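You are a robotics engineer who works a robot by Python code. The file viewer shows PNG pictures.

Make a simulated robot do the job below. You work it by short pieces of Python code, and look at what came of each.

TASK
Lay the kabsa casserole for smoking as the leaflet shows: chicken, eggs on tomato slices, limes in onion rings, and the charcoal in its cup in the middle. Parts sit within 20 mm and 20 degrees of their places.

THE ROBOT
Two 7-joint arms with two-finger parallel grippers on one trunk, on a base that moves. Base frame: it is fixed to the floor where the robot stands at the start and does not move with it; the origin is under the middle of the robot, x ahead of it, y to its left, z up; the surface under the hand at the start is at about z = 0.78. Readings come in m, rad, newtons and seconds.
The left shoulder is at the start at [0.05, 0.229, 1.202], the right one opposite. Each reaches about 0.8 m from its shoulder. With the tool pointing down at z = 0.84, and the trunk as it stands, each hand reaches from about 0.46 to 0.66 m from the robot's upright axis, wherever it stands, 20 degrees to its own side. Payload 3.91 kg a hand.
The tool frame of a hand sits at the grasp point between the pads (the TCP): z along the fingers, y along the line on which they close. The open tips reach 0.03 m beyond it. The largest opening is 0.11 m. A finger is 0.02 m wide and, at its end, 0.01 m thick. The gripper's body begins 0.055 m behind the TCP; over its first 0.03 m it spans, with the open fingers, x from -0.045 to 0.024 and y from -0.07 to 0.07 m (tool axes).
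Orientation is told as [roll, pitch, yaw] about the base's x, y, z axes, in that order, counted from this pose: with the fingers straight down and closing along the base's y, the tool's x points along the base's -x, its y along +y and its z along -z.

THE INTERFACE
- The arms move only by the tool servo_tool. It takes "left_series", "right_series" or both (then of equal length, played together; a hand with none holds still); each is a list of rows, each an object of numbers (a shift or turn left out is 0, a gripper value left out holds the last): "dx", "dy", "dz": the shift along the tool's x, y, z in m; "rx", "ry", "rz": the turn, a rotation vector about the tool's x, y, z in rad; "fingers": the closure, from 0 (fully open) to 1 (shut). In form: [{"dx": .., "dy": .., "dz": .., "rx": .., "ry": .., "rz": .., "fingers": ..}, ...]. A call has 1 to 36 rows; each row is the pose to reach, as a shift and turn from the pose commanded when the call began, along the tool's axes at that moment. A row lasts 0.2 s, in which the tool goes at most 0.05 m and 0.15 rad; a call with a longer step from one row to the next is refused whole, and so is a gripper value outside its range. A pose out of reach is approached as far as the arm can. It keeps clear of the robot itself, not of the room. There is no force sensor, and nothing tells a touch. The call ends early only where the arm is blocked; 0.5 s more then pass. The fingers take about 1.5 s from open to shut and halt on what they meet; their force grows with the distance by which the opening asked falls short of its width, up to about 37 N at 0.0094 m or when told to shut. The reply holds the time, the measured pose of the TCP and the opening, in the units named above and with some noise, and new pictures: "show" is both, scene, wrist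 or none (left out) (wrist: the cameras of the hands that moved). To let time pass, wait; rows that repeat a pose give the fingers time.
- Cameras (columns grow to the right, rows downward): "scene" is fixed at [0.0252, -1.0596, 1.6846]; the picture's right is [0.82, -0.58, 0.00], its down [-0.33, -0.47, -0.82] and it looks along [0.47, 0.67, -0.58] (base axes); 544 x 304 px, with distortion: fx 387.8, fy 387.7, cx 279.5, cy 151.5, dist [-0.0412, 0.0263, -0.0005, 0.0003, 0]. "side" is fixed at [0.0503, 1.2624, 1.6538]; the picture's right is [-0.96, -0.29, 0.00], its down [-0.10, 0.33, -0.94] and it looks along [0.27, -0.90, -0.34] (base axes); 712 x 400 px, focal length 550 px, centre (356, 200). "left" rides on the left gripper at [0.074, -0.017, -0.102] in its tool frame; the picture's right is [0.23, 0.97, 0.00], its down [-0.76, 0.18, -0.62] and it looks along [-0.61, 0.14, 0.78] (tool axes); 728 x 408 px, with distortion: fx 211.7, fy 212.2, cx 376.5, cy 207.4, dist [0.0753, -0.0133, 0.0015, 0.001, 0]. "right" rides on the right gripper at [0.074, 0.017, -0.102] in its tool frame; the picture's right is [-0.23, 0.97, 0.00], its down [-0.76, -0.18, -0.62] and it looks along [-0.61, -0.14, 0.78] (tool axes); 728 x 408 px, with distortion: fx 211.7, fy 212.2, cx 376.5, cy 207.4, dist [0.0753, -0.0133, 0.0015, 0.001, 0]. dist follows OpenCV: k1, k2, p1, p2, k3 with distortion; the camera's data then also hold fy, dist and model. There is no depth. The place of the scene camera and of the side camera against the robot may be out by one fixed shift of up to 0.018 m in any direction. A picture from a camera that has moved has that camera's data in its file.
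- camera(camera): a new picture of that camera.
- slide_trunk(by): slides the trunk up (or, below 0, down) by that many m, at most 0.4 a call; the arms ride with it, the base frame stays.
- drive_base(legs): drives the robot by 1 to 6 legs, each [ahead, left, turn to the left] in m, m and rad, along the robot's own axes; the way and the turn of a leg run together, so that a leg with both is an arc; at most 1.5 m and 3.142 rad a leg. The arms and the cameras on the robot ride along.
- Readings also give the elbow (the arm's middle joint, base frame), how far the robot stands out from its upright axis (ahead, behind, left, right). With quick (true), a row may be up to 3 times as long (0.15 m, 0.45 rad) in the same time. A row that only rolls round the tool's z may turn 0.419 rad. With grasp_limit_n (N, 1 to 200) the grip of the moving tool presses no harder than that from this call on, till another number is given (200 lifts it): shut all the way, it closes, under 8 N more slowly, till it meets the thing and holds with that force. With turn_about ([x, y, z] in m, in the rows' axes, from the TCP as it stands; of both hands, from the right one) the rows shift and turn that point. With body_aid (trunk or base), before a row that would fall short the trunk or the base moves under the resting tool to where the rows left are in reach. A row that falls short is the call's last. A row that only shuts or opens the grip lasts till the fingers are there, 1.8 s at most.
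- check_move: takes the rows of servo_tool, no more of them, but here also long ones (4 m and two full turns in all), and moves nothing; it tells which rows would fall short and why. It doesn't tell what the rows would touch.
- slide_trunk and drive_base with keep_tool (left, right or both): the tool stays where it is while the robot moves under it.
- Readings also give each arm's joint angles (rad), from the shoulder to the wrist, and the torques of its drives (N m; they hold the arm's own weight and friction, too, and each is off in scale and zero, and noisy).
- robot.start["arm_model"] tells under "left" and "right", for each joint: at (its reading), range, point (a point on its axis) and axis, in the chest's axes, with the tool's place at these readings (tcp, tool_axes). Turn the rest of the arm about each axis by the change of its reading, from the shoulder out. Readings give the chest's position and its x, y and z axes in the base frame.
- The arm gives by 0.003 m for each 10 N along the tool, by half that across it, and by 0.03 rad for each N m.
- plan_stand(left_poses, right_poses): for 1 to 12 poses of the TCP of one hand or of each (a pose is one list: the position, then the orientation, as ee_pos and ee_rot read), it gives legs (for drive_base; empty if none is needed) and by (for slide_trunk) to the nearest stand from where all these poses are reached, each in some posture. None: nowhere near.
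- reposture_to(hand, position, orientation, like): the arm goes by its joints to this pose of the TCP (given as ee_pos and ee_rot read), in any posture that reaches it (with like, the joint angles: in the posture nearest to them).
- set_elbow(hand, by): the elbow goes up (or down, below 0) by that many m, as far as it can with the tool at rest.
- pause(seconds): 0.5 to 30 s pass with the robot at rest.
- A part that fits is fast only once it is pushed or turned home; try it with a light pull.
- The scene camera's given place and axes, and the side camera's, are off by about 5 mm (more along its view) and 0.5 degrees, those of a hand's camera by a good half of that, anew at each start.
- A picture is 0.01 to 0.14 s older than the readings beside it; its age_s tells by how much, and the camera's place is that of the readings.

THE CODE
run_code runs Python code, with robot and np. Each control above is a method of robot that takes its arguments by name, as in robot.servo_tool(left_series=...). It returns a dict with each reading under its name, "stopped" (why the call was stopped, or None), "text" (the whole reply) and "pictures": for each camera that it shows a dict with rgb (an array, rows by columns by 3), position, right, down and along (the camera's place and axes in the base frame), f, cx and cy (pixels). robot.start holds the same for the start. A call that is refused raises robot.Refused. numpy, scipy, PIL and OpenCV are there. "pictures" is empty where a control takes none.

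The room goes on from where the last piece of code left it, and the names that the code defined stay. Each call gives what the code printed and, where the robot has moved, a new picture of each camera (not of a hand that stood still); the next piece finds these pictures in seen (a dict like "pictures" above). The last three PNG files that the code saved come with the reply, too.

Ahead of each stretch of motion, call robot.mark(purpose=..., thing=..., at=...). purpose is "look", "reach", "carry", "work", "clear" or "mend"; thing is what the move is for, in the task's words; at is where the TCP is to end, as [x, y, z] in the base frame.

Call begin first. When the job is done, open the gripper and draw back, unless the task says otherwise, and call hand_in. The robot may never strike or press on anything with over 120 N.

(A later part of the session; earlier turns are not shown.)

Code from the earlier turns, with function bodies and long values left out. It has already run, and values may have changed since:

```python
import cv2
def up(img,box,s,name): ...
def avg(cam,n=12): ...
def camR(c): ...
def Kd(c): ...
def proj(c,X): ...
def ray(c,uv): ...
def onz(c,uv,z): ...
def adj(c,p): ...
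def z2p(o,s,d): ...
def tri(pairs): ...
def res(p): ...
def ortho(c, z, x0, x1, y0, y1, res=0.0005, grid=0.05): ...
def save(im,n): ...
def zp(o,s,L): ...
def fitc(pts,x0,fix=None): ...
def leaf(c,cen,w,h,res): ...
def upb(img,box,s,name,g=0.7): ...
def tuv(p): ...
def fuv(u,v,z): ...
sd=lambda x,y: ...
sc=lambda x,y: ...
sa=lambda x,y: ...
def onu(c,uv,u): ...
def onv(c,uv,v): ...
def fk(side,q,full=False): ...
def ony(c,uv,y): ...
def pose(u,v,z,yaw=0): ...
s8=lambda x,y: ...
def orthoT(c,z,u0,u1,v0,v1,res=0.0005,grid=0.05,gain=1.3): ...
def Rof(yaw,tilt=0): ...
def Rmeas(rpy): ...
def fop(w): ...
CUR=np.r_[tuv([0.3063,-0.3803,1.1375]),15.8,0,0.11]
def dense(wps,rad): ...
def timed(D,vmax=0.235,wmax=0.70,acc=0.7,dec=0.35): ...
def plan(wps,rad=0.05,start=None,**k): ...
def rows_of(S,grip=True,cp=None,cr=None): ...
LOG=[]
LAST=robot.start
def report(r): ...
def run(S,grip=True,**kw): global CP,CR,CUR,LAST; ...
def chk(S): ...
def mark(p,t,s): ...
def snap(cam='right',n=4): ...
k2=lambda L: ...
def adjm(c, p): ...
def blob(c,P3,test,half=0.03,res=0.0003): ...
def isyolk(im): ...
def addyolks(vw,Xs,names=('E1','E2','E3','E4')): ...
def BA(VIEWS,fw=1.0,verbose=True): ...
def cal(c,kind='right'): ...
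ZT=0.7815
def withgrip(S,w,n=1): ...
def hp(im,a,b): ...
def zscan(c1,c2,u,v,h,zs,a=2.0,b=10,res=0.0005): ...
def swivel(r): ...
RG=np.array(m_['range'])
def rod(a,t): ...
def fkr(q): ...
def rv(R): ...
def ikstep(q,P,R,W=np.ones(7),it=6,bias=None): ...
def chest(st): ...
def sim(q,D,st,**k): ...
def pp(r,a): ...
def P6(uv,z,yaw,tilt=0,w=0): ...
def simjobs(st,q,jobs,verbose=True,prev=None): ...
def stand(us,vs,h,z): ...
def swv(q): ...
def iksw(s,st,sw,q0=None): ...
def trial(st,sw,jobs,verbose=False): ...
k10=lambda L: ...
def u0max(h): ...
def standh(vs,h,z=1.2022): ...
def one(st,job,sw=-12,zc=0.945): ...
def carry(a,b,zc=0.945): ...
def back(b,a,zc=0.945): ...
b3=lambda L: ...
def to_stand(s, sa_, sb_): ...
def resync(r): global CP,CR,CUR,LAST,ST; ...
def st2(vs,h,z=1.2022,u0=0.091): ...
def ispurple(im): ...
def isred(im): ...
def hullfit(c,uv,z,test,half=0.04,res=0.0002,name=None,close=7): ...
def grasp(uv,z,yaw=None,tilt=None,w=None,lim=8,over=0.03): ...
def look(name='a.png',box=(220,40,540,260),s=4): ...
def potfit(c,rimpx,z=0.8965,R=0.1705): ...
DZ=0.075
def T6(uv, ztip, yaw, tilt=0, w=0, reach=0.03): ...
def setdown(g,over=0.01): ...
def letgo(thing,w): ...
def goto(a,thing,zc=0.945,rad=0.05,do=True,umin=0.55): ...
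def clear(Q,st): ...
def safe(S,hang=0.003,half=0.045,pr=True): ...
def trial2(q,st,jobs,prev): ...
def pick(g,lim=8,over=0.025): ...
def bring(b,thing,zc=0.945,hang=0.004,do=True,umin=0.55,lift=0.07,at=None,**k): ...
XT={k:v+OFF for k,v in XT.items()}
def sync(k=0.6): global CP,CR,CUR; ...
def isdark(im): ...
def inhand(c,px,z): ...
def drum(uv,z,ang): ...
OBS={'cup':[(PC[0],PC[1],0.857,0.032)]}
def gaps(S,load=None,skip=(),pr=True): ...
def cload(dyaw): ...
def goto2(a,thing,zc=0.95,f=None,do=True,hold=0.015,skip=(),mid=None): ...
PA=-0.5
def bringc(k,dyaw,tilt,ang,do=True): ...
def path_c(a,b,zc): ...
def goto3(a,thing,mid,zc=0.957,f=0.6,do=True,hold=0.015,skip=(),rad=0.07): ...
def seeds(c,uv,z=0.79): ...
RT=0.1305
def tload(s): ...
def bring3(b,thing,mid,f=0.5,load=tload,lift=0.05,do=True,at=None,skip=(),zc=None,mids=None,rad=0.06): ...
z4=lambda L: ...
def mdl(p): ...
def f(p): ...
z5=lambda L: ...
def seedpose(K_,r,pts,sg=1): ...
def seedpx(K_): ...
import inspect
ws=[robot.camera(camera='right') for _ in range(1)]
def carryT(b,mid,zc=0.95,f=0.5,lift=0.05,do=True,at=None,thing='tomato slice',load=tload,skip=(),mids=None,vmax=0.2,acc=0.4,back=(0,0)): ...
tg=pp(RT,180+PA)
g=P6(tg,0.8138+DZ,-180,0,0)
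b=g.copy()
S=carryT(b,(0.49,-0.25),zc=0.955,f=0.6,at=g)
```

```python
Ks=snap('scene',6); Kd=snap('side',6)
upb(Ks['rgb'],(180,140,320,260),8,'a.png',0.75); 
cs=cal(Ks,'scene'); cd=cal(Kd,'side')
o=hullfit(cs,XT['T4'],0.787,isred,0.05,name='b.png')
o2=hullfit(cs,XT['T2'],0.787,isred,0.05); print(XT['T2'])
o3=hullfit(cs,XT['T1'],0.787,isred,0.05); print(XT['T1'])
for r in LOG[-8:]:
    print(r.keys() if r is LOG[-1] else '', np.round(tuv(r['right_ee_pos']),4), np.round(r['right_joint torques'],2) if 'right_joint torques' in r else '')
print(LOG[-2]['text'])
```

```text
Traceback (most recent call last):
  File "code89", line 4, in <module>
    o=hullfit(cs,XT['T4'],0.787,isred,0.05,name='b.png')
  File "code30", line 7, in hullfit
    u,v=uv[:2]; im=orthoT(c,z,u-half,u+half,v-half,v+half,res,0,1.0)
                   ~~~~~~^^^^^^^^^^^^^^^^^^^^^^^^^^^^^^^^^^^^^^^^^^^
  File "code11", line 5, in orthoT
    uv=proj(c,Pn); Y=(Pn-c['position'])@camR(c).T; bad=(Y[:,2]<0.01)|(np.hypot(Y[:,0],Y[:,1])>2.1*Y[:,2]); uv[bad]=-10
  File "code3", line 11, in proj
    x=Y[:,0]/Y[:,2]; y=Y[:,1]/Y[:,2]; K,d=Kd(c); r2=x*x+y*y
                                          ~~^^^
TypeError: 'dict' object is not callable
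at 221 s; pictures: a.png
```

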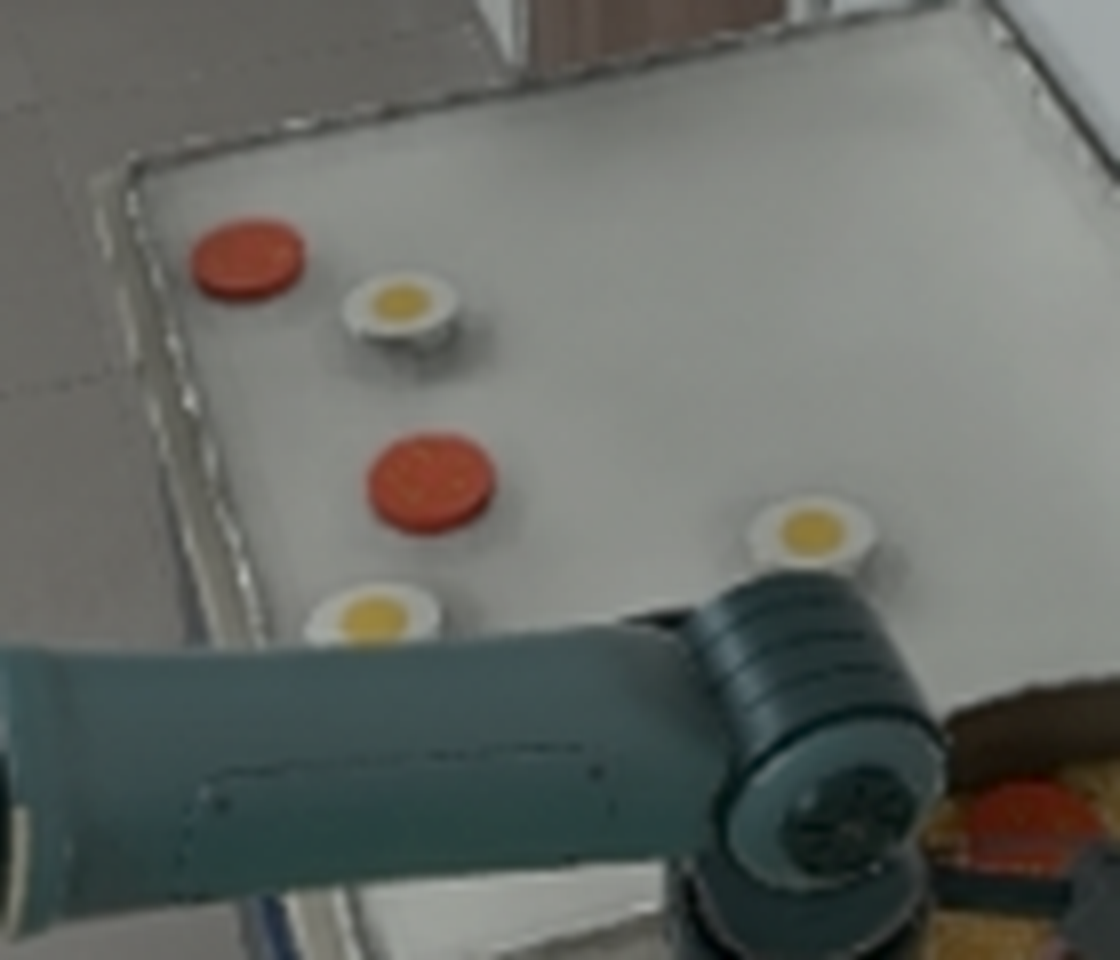

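```python
import linecache
Kside=Kd
src=''.join(linecache.getlines('code3')); 
i=src.find('def Kd'); j=src.find('\ndef ',i+3); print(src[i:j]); exec(src[i:j])
o=hullfit(cs,XT['T4'],0.787,isred,0.05,name='b.png')
o2=hullfit(cs,XT['T2'],0.787,isred,0.05); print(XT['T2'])
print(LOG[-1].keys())
for r in LOG[-8:]:
    k=[x for x in r if 'torq' in x and 'right' in x]
    print(np.round(tuv(r['right_ee_pos']),4), np.round(r[k[0]],2))
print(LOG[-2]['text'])
```

```text
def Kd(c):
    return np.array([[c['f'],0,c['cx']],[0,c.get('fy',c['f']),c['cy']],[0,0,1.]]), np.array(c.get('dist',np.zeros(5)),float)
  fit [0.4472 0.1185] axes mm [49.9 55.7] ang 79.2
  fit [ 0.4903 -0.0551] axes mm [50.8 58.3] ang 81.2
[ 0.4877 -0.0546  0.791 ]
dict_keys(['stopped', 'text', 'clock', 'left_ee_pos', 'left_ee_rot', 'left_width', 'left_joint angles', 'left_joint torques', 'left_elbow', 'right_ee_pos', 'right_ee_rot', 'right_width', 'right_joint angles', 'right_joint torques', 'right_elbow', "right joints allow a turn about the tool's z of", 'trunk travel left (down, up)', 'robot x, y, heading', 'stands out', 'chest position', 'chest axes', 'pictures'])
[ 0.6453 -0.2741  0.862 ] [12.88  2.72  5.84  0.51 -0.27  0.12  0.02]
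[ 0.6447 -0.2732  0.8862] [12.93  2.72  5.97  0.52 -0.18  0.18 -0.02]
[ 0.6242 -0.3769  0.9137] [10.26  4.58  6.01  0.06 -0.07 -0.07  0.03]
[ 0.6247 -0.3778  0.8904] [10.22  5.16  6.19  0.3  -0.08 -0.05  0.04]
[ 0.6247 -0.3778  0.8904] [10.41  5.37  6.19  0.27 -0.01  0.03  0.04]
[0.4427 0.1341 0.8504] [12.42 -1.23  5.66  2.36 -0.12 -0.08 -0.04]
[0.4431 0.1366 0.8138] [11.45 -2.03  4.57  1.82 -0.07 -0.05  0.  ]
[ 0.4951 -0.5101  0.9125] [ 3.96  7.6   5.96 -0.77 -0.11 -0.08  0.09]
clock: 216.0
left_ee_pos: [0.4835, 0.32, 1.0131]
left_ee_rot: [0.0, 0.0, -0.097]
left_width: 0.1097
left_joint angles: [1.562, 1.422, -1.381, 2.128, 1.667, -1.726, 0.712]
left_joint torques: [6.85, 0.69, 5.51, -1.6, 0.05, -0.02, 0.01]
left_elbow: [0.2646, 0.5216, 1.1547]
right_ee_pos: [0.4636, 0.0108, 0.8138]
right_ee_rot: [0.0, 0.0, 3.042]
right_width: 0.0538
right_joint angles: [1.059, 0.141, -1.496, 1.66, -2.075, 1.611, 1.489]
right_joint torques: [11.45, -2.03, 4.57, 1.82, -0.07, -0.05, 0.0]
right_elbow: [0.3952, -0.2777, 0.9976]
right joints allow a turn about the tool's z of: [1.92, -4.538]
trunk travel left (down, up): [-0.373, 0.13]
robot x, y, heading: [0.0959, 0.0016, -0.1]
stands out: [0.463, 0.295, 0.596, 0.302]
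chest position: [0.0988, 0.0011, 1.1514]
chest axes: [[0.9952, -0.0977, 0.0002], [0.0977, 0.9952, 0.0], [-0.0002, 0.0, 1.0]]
at 221 s; pictures: b.png
```

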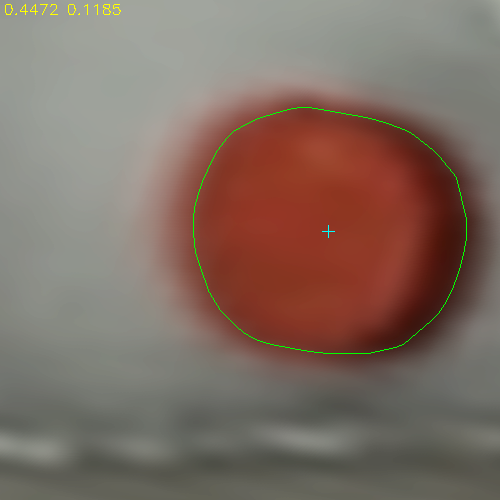

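```python
print([ (round(r['clock'],1), r['right_width'], round(tuv(r['right_ee_pos'])[2],4)) for r in LOG[-24:]])
K=snap('right',6); c=cal(K)
upb(K['rgb'],(0,0,160,270),6,'a.png',0.7)
# camera in tool frame
Rt=Rmeas(LAST['right_ee_rot']); pt=np.array(LAST['right_ee_pos'])
Rc=camR(c); Ct=Rt.T@(np.array(c['position'])-pt); RcT=Rc@Rt
print(Ct)
def rays_tool(px):
    Km,d=Kd(c); n=cv2.undistortPoints(np.array(px,float).reshape(-1,1,2),Km,d).reshape(-1,2); return np.c_[n,np.ones(len(n))]@RcT
def ontool(px,z):
    D=rays_tool(px); return Ct+D*((z-Ct[2])/D[:,2])[:,None]
cv=lambda p:(np.array(p,float)+0.5)/3-0.5+[180,20]
hov=cv([(593,362),(629,410),(594,455),(537,439),(534,381)]); grp=cv([(608,429),(649,482),(607,530),(542,513),(538,449)]); t3=cv([(576,433),(636,459),(630,521),(572,533),(538,481)])
for nm,px,zs in (('hover',hov,(0.058,0.0607,0.063)),('grip',grp,(0.021,0.024,0.027)),('t3',t3,(0.022,0.025,0.028))):
    for z in zs:
        P=ontool(px,z); m=P.mean(0); print(nm,z,m.round(4),(np.linalg.norm(P-m,axis=1)*1000).round(2),np.linalg.norm(P-m,axis=1).mean().round(5))
print('tips',ontool(cv([(545,433),(580,424),(618,420)]),0.03), ontool(cv([(545,433),(580,424),(618,420)]),0.027))
```

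```text
[(161.6, 0.045, np.float64(0.8982)), (162.2, 0.0617, np.float64(0.8982)), (165.0, 0.0682, np.float64(0.8837)), (167.8, 0.0455, np.float64(0.8237)), (172.2, 0.0003, np.float64(0.9546)), (176.4, 0.0703, np.float64(0.8819)), (179.0, 0.0446, np.float64(0.8157)), (180.7, 0.0447, np.float64(0.9138)), (184.2, 0.0447, np.float64(0.956)), (185.7, 0.0447, np.float64(0.8911)), (186.5, 0.0614, np.float64(0.891)), (190.9, 0.0696, np.float64(0.8549)), (193.9, 0.0494, np.float64(0.8158)), (197.3, 0.0253, np.float64(0.9445)), (200.2, 0.0722, np.float64(0.8668)), (203.4, 0.0508, np.float64(0.821)), (204.6, 0.0464, np.float64(0.862)), (205.7, 0.0464, np.float64(0.8862)), (207.9, 0.0464, np.float64(0.9137)), (208.9, 0.0464, np.float64(0.8904)), (209.7, 0.0681, np.float64(0.8904)), (213.4, 0.0719, np.float64(0.8504)), (216.0, 0.0538, np.float64(0.8138)), (220.6, 0.0, np.float64(0.9125))]
[ 0.0749  0.0183 -0.103 ]
hover 0.058 [ 0.0025 -0.0015  0.058 ] [13.96 13.97 14.16 14.16 14.01] 0.01405
hover 0.0607 [ 0.0012 -0.0018  0.0607] [14.19 14.21 14.4  14.39 14.25] 0.01429
hover 0.063 [ 0.0002 -0.0021  0.063 ] [14.39 14.41 14.6  14.6  14.45] 0.01449
grip 0.021 [0.0018 0.0015 0.021 ] [13.71 13.6  13.9  13.76 13.87] 0.01377
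grip 0.024 [0.     0.0011 0.024 ] [14.05 13.93 14.23 14.09 14.21] 0.0141
grip 0.027 [-0.0018  0.0007  0.027 ] [14.38 14.26 14.57 14.43 14.54] 0.01444
t3 0.022 [-0.0001  0.0014  0.022 ] [13.89 12.4  13.35 13.66 12.05] 0.01307
t3 0.025 [-0.0019  0.001   0.025 ] [14.23 12.7  13.67 13.99 12.34] 0.01339
t3 0.028 [-0.0037  0.0006  0.028 ] [14.56 13.   13.99 14.32 12.63] 0.0137
tips [[ 0.0115 -0.0066  0.03  ]
 [ 0.0118  0.0018  0.03  ]
 [ 0.0108  0.0104  0.03  ]] [[ 0.0129 -0.006   0.027 ]
 [ 0.0132  0.0022  0.027 ]
 [ 0.0122  0.0106  0.027 ]]
at 221 s; pictures: a.png
```

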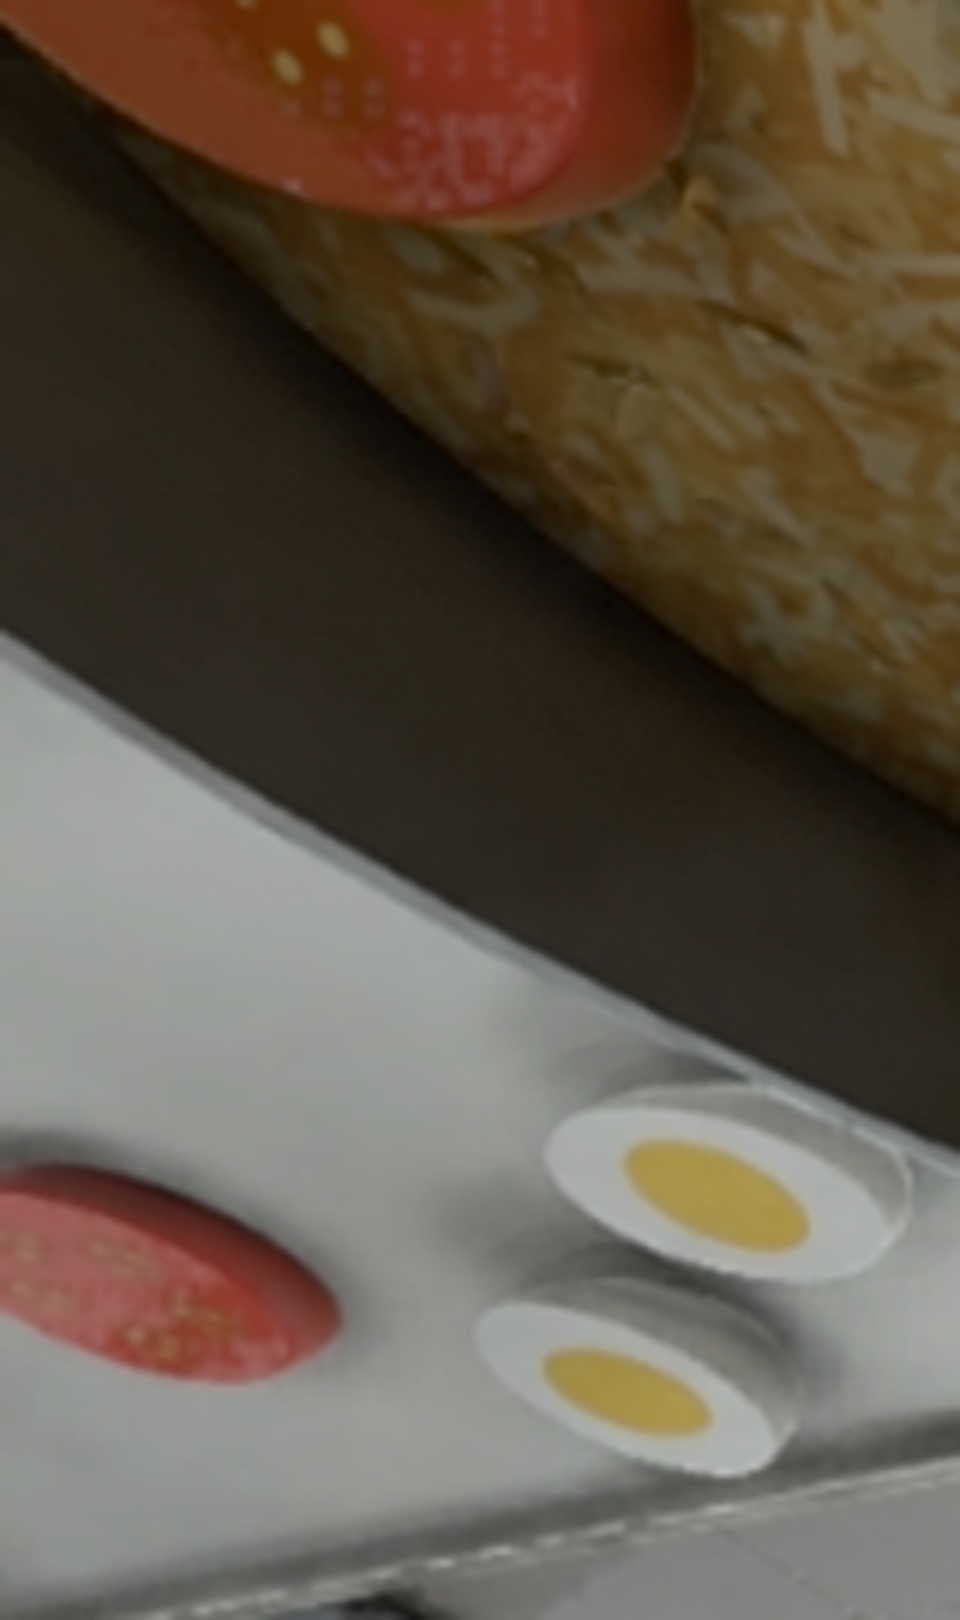

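```python
XT['T4']=np.array([0.4452,0.119,0.7897])
def goto4(a,thing,mid,zc=0.955,f=0.5,do=True,hold=0.015,skip=(),rad=0.07,purpose='reach',mids=None):
    b=CUR.copy(); a=np.array(a,float); w1=b.copy(); w1[2]=zc; w2=b+(a-b)*f; w2[:3]=[mid[0],mid[1],zc]; w3=a.copy(); w3[2]+=0.02
    S=plan([w1]+(mids or [])+[w2,w3,a],[0.025]+[0.04]*len(mids or [])+[rad,0.03]); i=int(np.argmax(S[:,2]>b[2]+hold)); S[:i+1,5]=b[5]; S[i+1:,5]=a[5]
    ok=safe(S,0.0,a[5]/2+0.015); g=gaps(S,skip=skip)
    if do:
        assert ok and g>0.002; mark(purpose,thing,a); run(S)
    return S
a=T6(XT['T4'],ZT+0.035,-175,0,0.068)
S=goto4(a,'tomato slice',(0.49,-0.25),f=0.4,purpose='mend')
K=look('a.png',(180,20,580,320),3); c=cal(K); o=hullfit(c,XT['T4'],0.7897,isred,0.04,name='b.png')
```

```text
rows 17 ikerr 0.0001 margins [1.88 0.6  1.16 0.25 0.81 0.22 1.4 ] shelf,wall,low [0.131 0.272 0.082] rim 0.028 sw -24 | every row is in reach
   gaps [('pot', 0.025), ('P2', 0.028), ('E4', 0.035), ('lime180', 0.038)]
t=224.5 stop None tcp [0.4455 0.1218 0.8457] err mm [ 0.3  2.8 -0.8] rot err [ 0.001 -0.002  0.003] w 0.0681 
   q [1.08, 0.192, -1.44, 1.752, -2.042, 1.679, 1.59] elbow [ 0.4609 -0.1784  1.0113] chest z 1.1554
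  fit [0.4454 0.1209] axes mm [50.9 54.6] ang -0.0
at 224 s; pictures: scene, right, side, a.png, b.png
```

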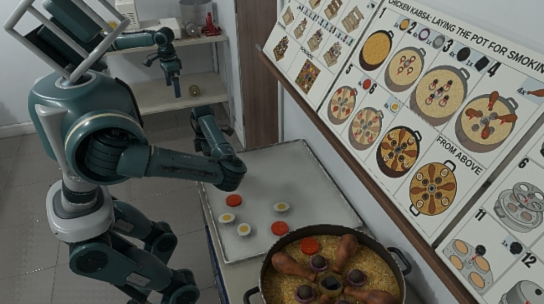

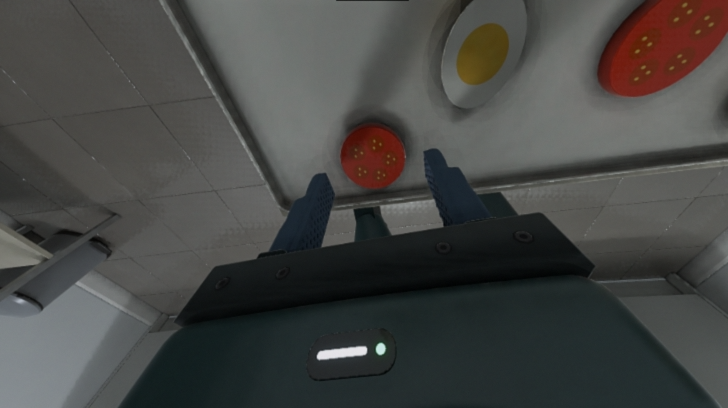

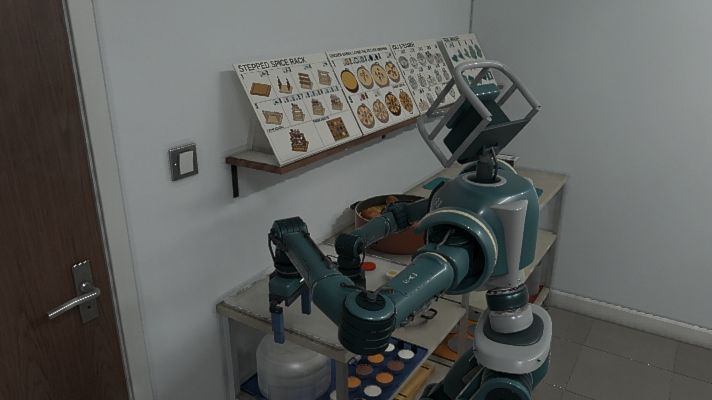

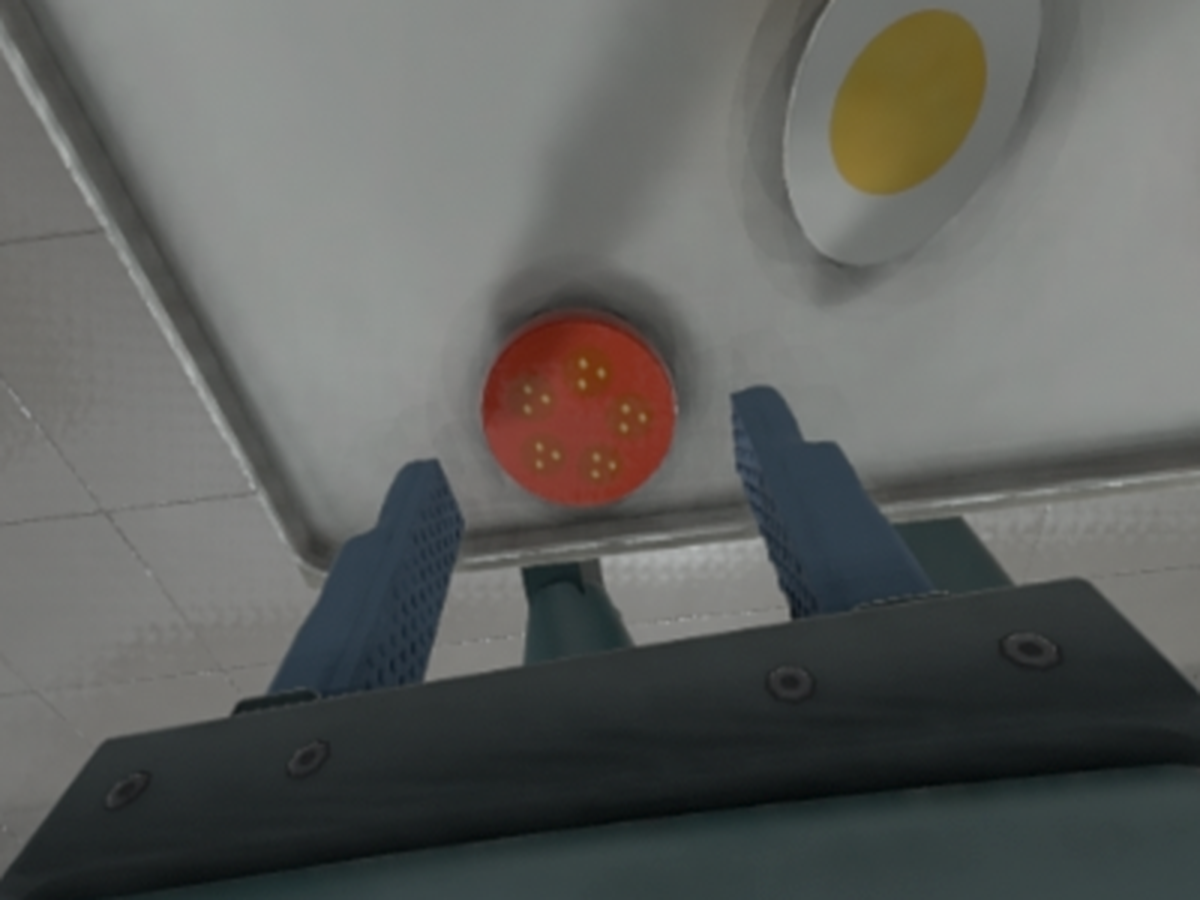

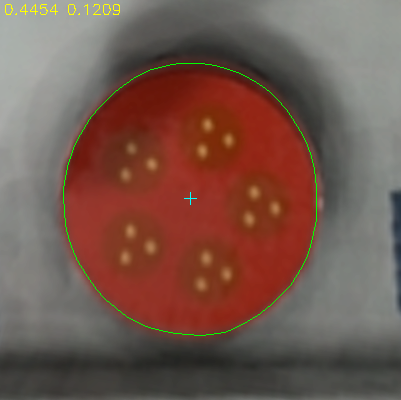

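```python
sync(0.8)
g=T6((0.4442,0.1208),ZT+0.0005,-175,0,0.068)
mark('mend','tomato slice',g); pick(g,3.5)
def settle(n=5,tol=0.0003):
    global LAST
    w=LAST['right_width']
    for i in range(n):
        r=robot.pause(seconds=0.5); print('  t',r['clock'],'w',r['right_width'],'z',round(tuv(r['right_ee_pos'])[2],4)); LAST=r
        if abs(r['right_width']-w)<=tol: break
        w=r['right_width']
settle()
K=look('a.png',(280,100,480,250),6)
```

```text
t=226.9 stop None tcp [0.4436 0.1208 0.8134] err mm [-0.6  0.   1.4] rot err [-0.    -0.001  0.001] w 0.0521 
   q [1.037, 0.192, -1.482, 1.707, -2.093, 1.62, 1.569] elbow [ 0.4545 -0.1791  0.9977] chest z 1.1554
  t 227.4 w 0.0515 z 0.8134
  t 227.9 w 0.0485 z 0.8134
  t 228.4 w 0.0462 z 0.8134
  t 228.9 w 0.0438 z 0.8134
  t 229.5 w 0.0439 z 0.8134
at 229 s; pictures: scene, right, side, a.png
```

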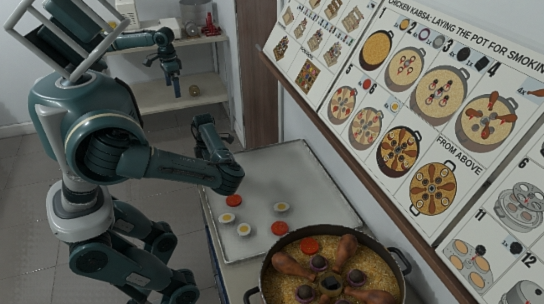

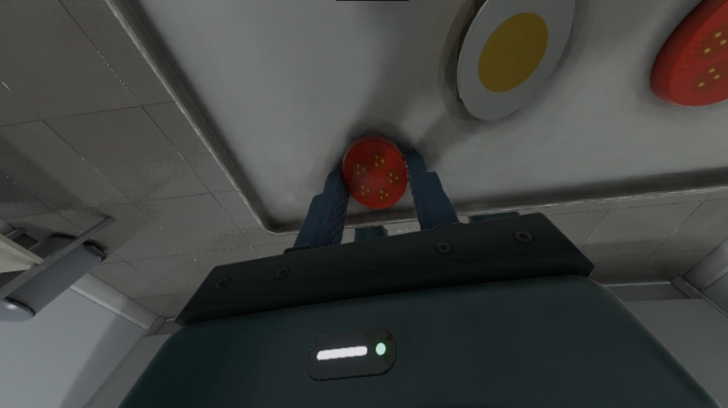

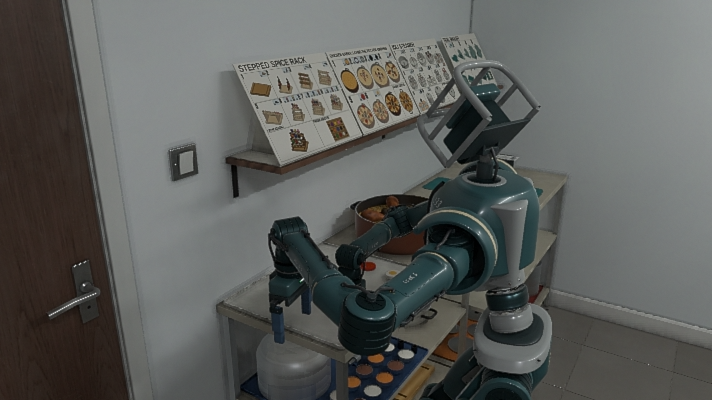

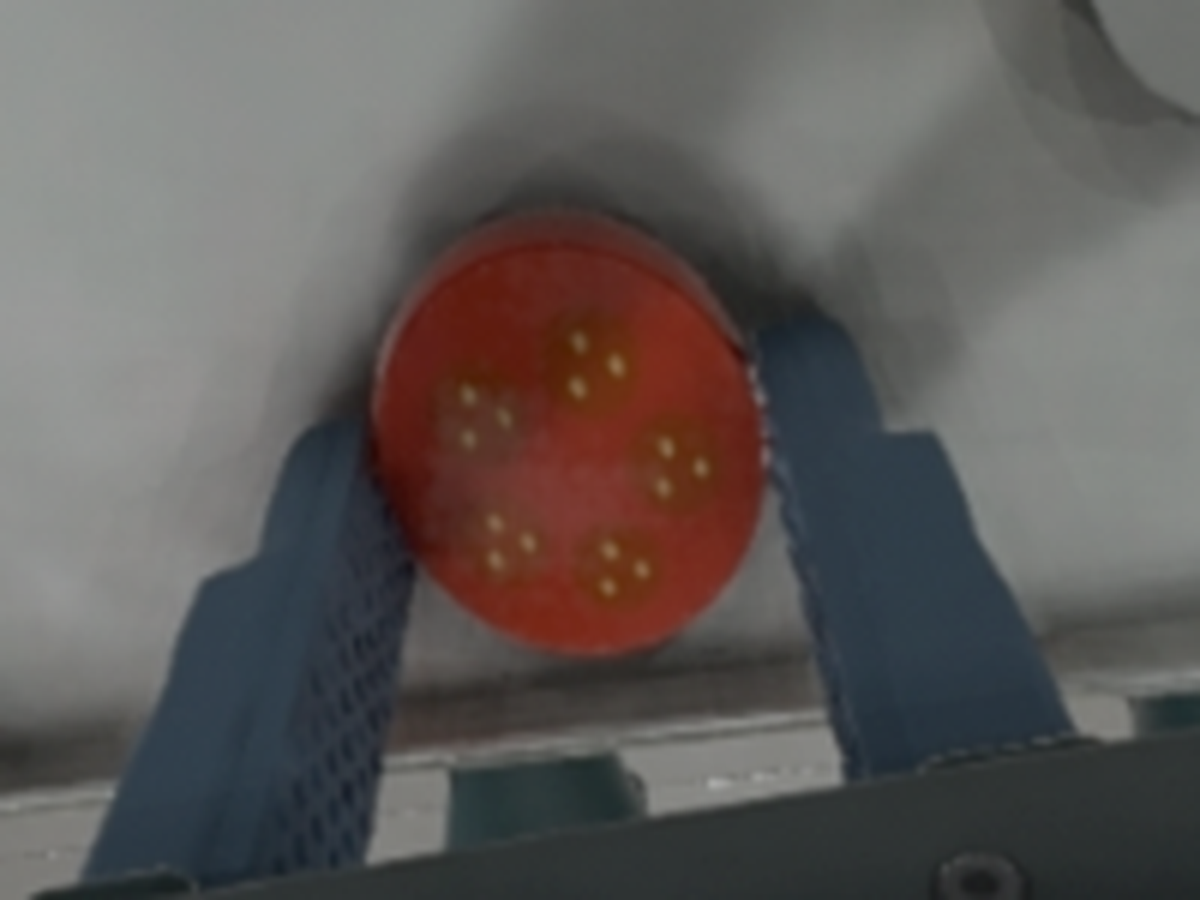

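```python
sync(0.8)
tg=pp(RT,180+PA); g=P6(tg,0.8134+DZ,-180,0,0); b=g.copy(); b[2]=0.912
l=CUR.copy(); l[2]+=0.03; mark('carry','tomato slice',g); run(plan([l],acc=0.3,dec=0.5),grasp_limit_n=3.0)
if LAST['right_width']>0.0425:
    S=carryT(b,(0.49,-0.25),zc=0.955,f=0.6,lift=0.03,at=g)
K=look('a.png',(180,20,580,320),3)
```

```text
t=230.6 stop None tcp [0.4448 0.12   0.8432] err mm [ 1.3 -0.7  0.1] rot err [0.    0.    0.002] w 0.0443 
   q [1.077, 0.192, -1.443, 1.751, -2.046, 1.676, 1.59] elbow [ 0.4591 -0.1795  1.013 ] chest z 1.1553
rows 21 ikerr 0.0001 margins [1.84 0.6  1.14 0.25 0.83 0.24 1.38] shelf,wall,low [0.131 0.272 0.086] rim 0.024 sw 15 | every row is in reach
   gaps [('pot', 0.009), ('P2', 0.017), ('lime180', 0.02), ('P1', 0.042)]
t=235.3 stop None tcp [ 0.4936 -0.5104  0.9117] err mm [-0.7 -0.2 -0.3] rot err [-0.007  0.003 -0.003] w 0.0443 
   q [0.984, 1.778, -1.269, 1.621, -1.473, 1.293, 0.028] elbow [ 0.2036 -0.498   1.1827] chest z 1.1523
at 235 s; pictures: scene, right, side, a.png
```

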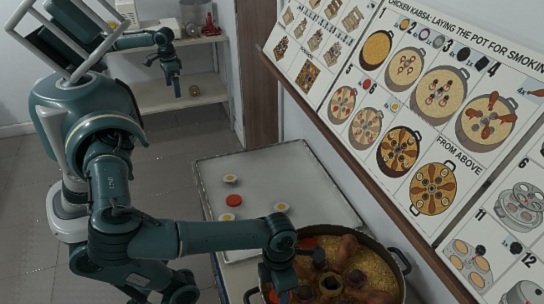

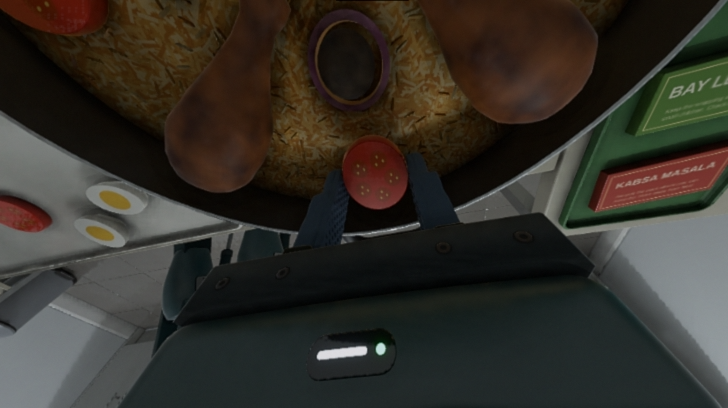

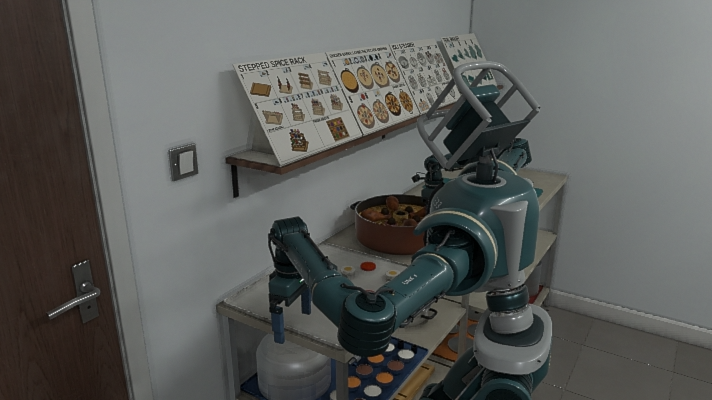

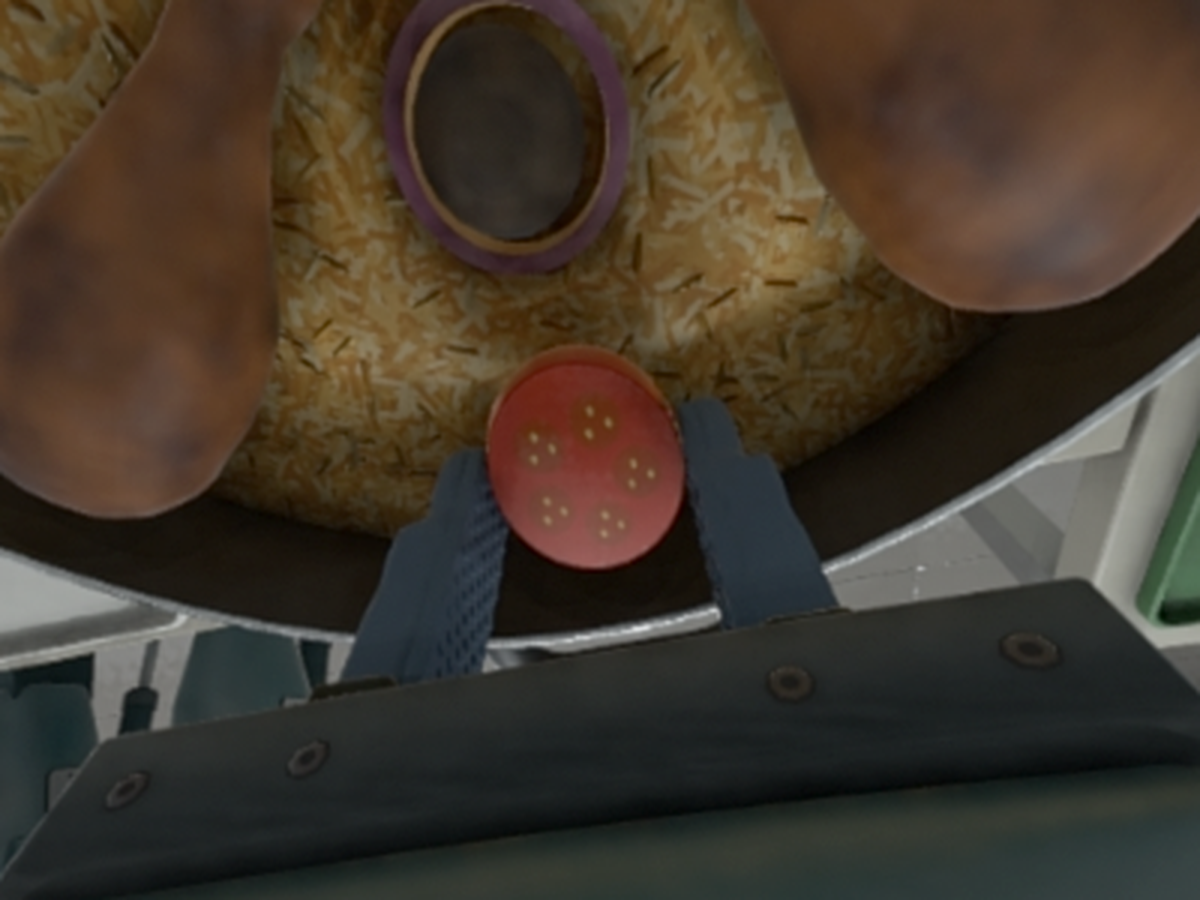

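```python
P=ontool(cv([(596,420),(640,472),(610,520),(552,511),(540,448)]),0.024).mean(0); print(P)
sync(0.6); g=CUR.copy(); g[:3]=[tg[0]-P[0],tg[1]+0.0005,0.8888]
setdown(g); letgo('tomato slice',0.066); K=look('a.png',(180,20,580,320),3)
c=cal(K); o=hullfit(c,tg,0.8645,isred,0.04,name='b.png'); print(tg)
```

```text
[0.0017 0.0012 0.024 ]
t=236.4 stop None tcp [ 0.4939 -0.5096  0.8888] err mm [1.3 0.1 0. ] rot err [-0.007  0.003 -0.004] w 0.0443 
   q [0.955, 1.758, -1.307, 1.606, -1.477, 1.225, 0.03] elbow [ 0.2097 -0.4935  1.1779] chest z 1.1523
t=237.2 stop None tcp [ 0.4939 -0.5095  0.8888] err mm [1.3 0.2 0. ] rot err [-0.001 -0.003 -0.003] w 0.0661 
   q [0.955, 1.758, -1.309, 1.604, -1.47, 1.223, 0.023] elbow [ 0.2109 -0.4961  1.1814] chest z 1.1523
  fit [ 0.5047 -0.5134] axes mm [37.9 51.1] ang 89.4
[ 0.4943 -0.5102]
at 237 s; pictures: scene, right, side, a.png, b.png
```

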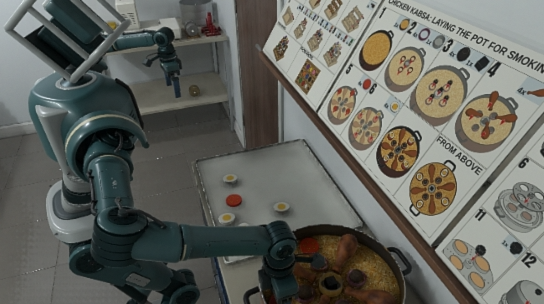

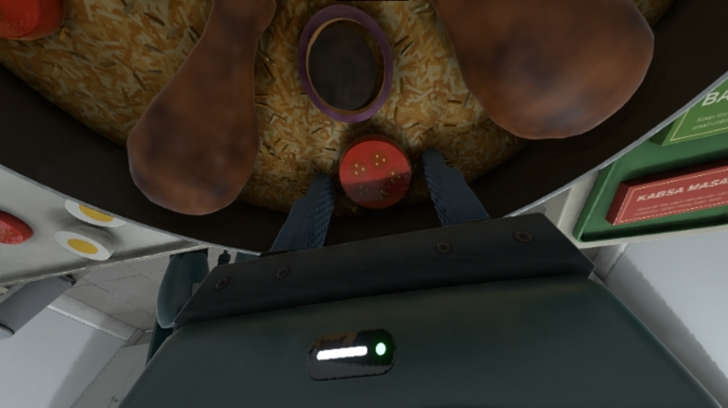

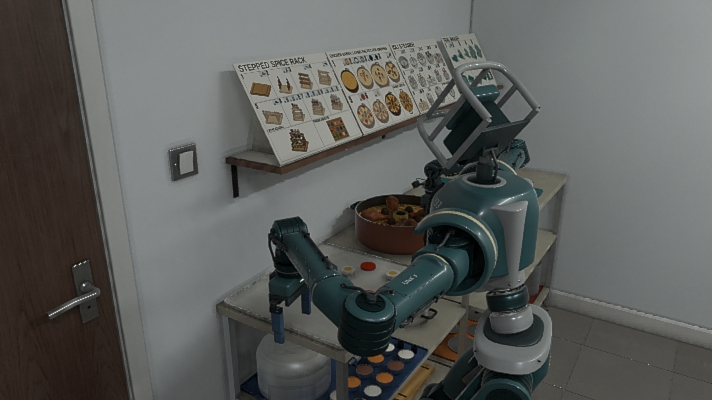

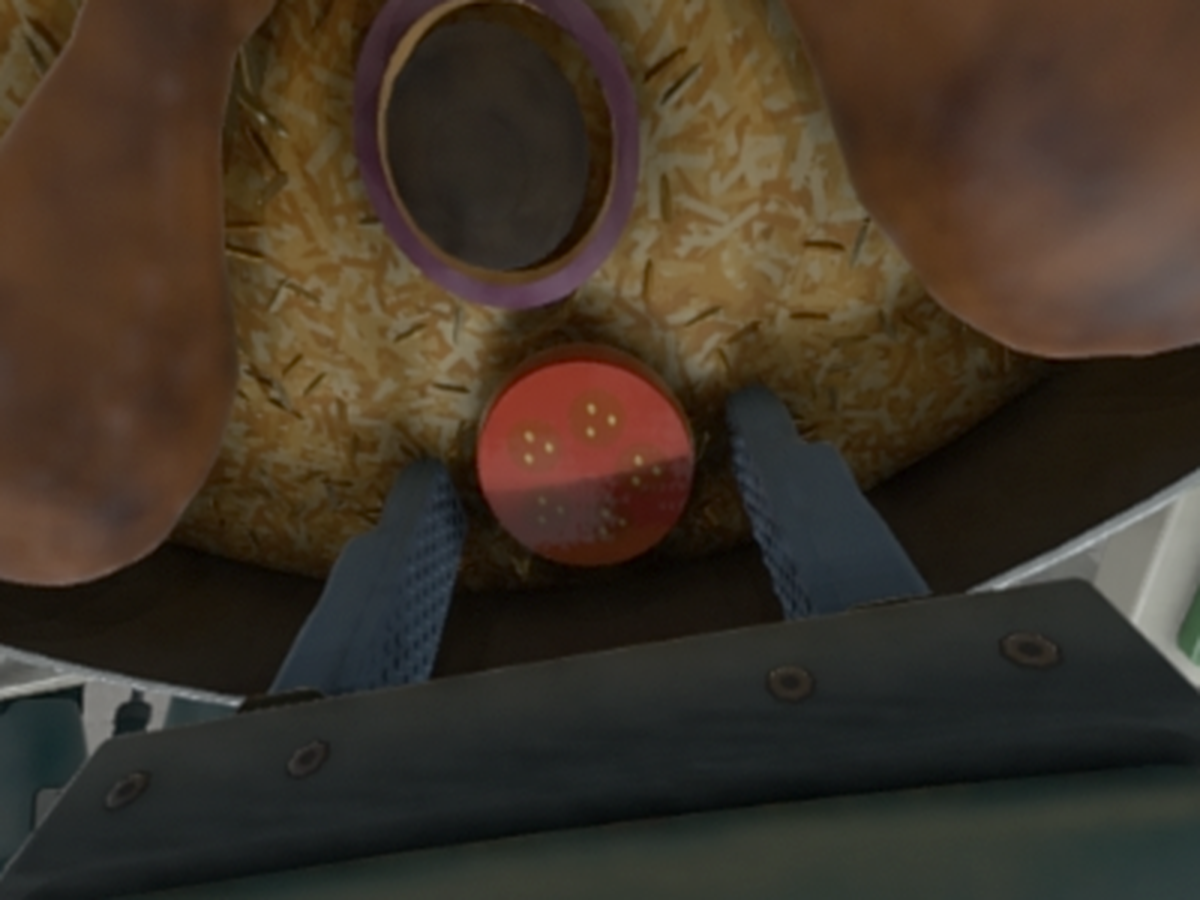

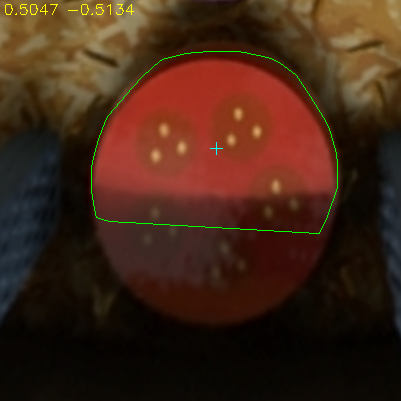

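```python
OBS['TN']=[(0.496+.02*np.cos(a),-0.513+.02*np.sin(a),0.858,0.007) for a in np.arange(0,6.28,.785)]
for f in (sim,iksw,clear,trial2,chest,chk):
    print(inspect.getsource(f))
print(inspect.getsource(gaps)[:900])
```

```text
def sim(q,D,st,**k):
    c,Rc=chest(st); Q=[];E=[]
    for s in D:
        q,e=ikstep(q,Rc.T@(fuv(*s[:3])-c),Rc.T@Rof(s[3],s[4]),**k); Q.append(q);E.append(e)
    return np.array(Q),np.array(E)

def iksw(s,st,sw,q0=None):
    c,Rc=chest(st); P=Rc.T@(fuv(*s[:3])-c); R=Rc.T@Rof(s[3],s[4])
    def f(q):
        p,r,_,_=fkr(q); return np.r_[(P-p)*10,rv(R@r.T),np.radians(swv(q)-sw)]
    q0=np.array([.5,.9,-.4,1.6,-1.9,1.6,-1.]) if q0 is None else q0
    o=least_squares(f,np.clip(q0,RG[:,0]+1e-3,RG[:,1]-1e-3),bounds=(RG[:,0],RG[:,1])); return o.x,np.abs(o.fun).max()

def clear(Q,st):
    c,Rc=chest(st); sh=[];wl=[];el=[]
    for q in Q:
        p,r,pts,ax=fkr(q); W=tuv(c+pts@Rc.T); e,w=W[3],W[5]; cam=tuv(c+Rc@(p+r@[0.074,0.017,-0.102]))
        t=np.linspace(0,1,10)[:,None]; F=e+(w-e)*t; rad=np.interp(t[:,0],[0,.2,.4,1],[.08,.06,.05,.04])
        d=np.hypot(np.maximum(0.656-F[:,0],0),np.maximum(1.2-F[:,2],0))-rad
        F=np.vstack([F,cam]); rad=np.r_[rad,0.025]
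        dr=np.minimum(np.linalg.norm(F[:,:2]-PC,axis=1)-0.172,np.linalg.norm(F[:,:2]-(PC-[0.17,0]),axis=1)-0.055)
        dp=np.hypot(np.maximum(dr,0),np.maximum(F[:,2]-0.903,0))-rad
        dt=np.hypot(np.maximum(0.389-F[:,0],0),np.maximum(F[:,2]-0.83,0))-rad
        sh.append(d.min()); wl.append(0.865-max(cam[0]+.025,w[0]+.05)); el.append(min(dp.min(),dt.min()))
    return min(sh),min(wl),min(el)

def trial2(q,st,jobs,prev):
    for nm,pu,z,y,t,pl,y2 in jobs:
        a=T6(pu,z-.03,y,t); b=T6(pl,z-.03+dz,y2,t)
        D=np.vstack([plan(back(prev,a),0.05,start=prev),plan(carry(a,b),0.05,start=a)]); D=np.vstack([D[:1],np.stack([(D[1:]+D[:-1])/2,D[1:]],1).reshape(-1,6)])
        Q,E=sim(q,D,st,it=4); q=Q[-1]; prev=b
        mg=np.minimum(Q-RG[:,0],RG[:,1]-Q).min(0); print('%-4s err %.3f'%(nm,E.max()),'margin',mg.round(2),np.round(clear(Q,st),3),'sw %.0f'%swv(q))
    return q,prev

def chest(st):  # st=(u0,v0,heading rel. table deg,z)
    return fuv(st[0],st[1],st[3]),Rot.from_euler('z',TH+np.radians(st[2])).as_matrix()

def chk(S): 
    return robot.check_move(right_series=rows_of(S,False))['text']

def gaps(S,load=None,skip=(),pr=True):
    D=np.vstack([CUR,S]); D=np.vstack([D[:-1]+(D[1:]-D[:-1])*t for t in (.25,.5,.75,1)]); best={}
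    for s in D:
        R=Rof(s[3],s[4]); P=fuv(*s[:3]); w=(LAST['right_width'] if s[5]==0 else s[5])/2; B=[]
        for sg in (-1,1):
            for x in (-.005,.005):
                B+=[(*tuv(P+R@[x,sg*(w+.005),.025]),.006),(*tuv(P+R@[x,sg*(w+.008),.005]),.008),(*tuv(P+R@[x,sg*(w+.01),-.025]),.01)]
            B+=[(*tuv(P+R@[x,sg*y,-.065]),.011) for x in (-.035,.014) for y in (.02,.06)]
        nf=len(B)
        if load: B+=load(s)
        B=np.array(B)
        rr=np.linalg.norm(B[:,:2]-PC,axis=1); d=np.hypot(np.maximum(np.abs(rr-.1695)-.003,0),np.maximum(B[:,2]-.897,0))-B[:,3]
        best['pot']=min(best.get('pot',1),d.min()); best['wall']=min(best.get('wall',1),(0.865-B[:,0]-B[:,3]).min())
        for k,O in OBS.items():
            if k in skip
at 237 s; pictures: none, as the robot has not moved
```

```python
q0=np.array(LAST['right_joint angles'])
def test(q,st,wps,start,nm=''):
    D=plan(wps,0.03,start=start); D=np.vstack([start,D]); D=np.stack([(D[1:]+D[:-1])/2,D[1:]],1).reshape(-1,6)
    Q,E=sim(q,D,st,it=4); mg=np.minimum(Q-RG[:,0],RG[:,1]-Q).min(0)
    print('%-22s err %.4f'%(nm,E.max()),'margin',mg.round(2),np.round(clear(Q,st),3),'sw %.0f'%swv(Q[-1]),'q4 %.2f'%Q[-1,3]); return Q[-1]
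far=pp(RT,PA); right=pp(RT,-90+PA); print(far,right,ST)
for dv in (0,-0.05,-0.10,-0.14):
    st=(ST[0],ST[1]+dv,ST[2],ST[3]); print('dv',dv)
    s0=P6((0.55,-0.33),0.955,-180,5)
    qq,_=iksw(s0,st,0,q0)
    for yaw,t in ((-180,5),(-180,10),(-180,15),(-165,10)):
        b=T6(far,0.859,yaw,t); h=b.copy(); h[2]=0.957
        test(qq,st,[h,b],s0,'far %d %d'%(yaw,t))
    for yaw,t in ((-90,0),(-90,-10),(-270,0),(-270,10)):
        b=T6(right,0.859,yaw,t); h=b.copy(); h[2]=0.957; s1=s0.copy()
        test(qq,st,[h,b],s0,'right %d %d'%(yaw,t))
```

```text
[ 0.7553 -0.5124] [ 0.6237 -0.6418] (np.float64(0.0952106675873235), np.float64(0.029332213990358562), np.float64(10.19316936756305), np.float64(1.1493))
dv 0
far -180 5             err 0.0238 margin [1.43 1.06 1.13 0.1  1.19 0.49 2.41] [0.013 0.045 0.073] sw 3 q4 0.13
far -180 10            err 0.0121 margin [1.45 1.05 1.13 0.13 1.22 0.52 2.41] [0.015 0.045 0.076] sw -6 q4 0.17
far -180 15            err 0.0011 margin [1.5  1.05 1.13 0.07 1.22 0.52 2.41] [0.018 0.047 0.078] sw -4 q4 0.16
far -165 10            err 0.0197 margin [1.46 1.05 1.13 0.35 1.23 0.52 2.36] [0.015 0.049 0.077] sw -7 q4 0.38
right -90 0            err 0.0278 margin [1.37 1.01 0.02 0.16 1.18 0.41 0.69] [0.027 0.191 0.067] sw 43 q4 0.20
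right -90 -10          err 0.0001 margin [1.48 1.03 1.12 0.25 1.08 0.39 0.85] [0.026 0.185 0.048] sw 3 q4 0.29
right -270 0           err 0.0273 margin [1.43 1.02 1.13 0.08 1.1  0.42 2.07] [0.027 0.197 0.068] sw -4 q4 0.32
right -270 10          err 0.0001 margin [1.5  1.   1.13 0.26 1.08 0.5  1.91] [0.032 0.191 0.074] sw 2 q4 0.30
dv -0.05
far -180 5             err 0.0070 margin [1.43 1.12 1.04 0.14 1.22 0.51 2.25] [0.012 0.026 0.071] sw -0 q4 0.17
far -180 10            err 0.0001 margin [1.44 1.15 1.04 0.41 1.22 0.51 2.25] [0.014 0.035 0.074] sw 1 q4 0.45
far -180 15            err 0.0001 margin [1.45 1.15 1.04 0.52 1.21 0.51 2.25] [0.018 0.047 0.078] sw 3 q4 0.69
far -165 10            err 0.0002 margin [1.44 1.15 1.04 0.25 1.22 0.51 2.26] [0.014 0.032 0.074] sw 0 q4 0.29
right -90 0            err 0.0002 margin [1.43 1.06 1.03 0.46 1.22 0.43 0.94] [0.027 0.191 0.063] sw 7 q4 0.50
right -90 -10          err 0.0002 margin [1.42 1.1  0.98 0.51 1.13 0.39 1.18] [0.026 0.185 0.048] sw 9 q4 0.81
right -270 0           err 0.0002 margin [1.44 1.07 1.04 0.47 1.22 0.44 1.85] [0.027 0.191 0.069] sw 7 q4 0.50
right -270 10          err 0.0002 margin [1.44 1.05 1.   0.51 1.12 0.49 1.68] [0.032 0.191 0.074] sw 9 q4 0.81
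dv -0.1
far -180 5             err 0.0001 margin [1.42 1.22 1.01 0.49 1.21 0.5  2.1 ] [0.012 0.022 0.071] sw 2 q4 0.52
far -180 10            err 0.0001 margin [1.43 1.26 1.01 0.48 1.21 0.5  2.1 ] [0.014 0.035 0.074] sw 3 q4 0.75
far -180 15            err 0.0001 margin [1.43 1.26 1.01 0.48 1.19 0.5  2.09] [0.018 0.047 0.078] sw 4 q4 0.91
far -165 10            err 0.0001 margin [1.43 1.26 1.01 0.49 1.21 0.5  2.1 ] [0.014 0.032 0.074] sw 3 q4 0.69
right -90 0            err 0.0002 margin [1.42 1.11 0.97 0.47 1.21 0.44 1.2 ] [0.027 0.191 0.063] sw 9 q4 0.88
right -90 -10          err 0.0002 margin [1.4  1.16 0.93 0.47 1.13 0.39 1.38] [0.026 0.185 0.048] sw 9 q4 1.06
right -270 0           err 0.0002 margin [1.42 1.12 0.98 0.47 1.21 0.44 1.64] [0.027 0.191 0.069] sw 9 q4 0.89
right -270 10          err 0.0002 margin [1.42 1.1  0.95 0.47 1.12 0.47 1.47] [0.032 0.191 0.074] sw 9 q4 1.07
dv -0.14
far -180 5             err 0.0001 margin [1.41 1.25 1.   0.47 1.2  0.49 1.98] [0.012 0.022 0.071] sw 3 q4 0.71
far -180 10            err 0.0001 margin [1.42 1.35 1.   0.47 1.2  0.49 1.98] [0.014 0.035 0.074] sw 3 q4 0.89
far -180 15            err 0.0001 margin [1.42 1.34 1.   0.47 1.18 0.49 1.98] [0.018 0.047 0.078] sw 4 q4 1.02
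far -165 10            err 0.0001 margin [1.42 1.34 1.   0.47 1.2  0.49 1.98] [0.014 0.032 0.074] sw 3 q4 0.84
right -90 0            err 0.0002 margin [1.41 1.15 0.95 0.46 1.21 0.44 1.36] [0.027 0.191 0.063] sw 9 q4 1.07
right -90 -10          err 0.0002 margin [1.39 1.2  0.91 0.46 1.14 0.38 1.52] [0.026 0.185 0.048] sw 9 q4 1.21
right -270 0           err 0.0002 margin [1.42 1.15 0.96 0.46 1.2  0.44 1.49] [0.027 0.191 0.069] sw 8 q4 1.08
right -270 10          err 0.0002 margin [1.42 1.14 0.94 0.46 1.12 0.45 1.33] [0.032 0.191 0.074] sw 8 q4 1.22
at 237 s; pictures: none, as the robot has not moved
```

```python
a=T6(XT['T2'],ZT+0.035,-180,4,0.068)
S=goto4(a,'tomato slice',(0.49,-0.28),f=0.5,skip=('TN',))
K=look('a.png',(180,20,580,320),3); c=cal(K); o=hullfit(c,XT['T2'],0.7897,isred,0.04,name='b.png')
```

```text
rows 14 ikerr 0.0001 margins [1.93 0.75 1.27 0.25 0.78 0.33 1.56] shelf,wall,low [0.134 0.273 0.069] rim 0.023 sw -17 | every row is in reach
   gaps [('pot', 0.015), ('P2', 0.028), ('P1', 0.03), ('E2', 0.035)]
t=240.4 stop None tcp [ 0.4858 -0.0551  0.8464] err mm [ 0.1 -0.5 -0. ] rot err [ 0.002  0.    -0.002] w 0.0675 
   q [0.997, 0.768, -1.33, 2.1, -2.073, 1.616, 1.447] elbow [ 0.4182 -0.3516  1.0309] chest z 1.1521
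  fit [ 0.4894 -0.0543] axes mm [52.6 54. ] ang -18.7
at 240 s; pictures: scene, right, side, a.png, b.png
```

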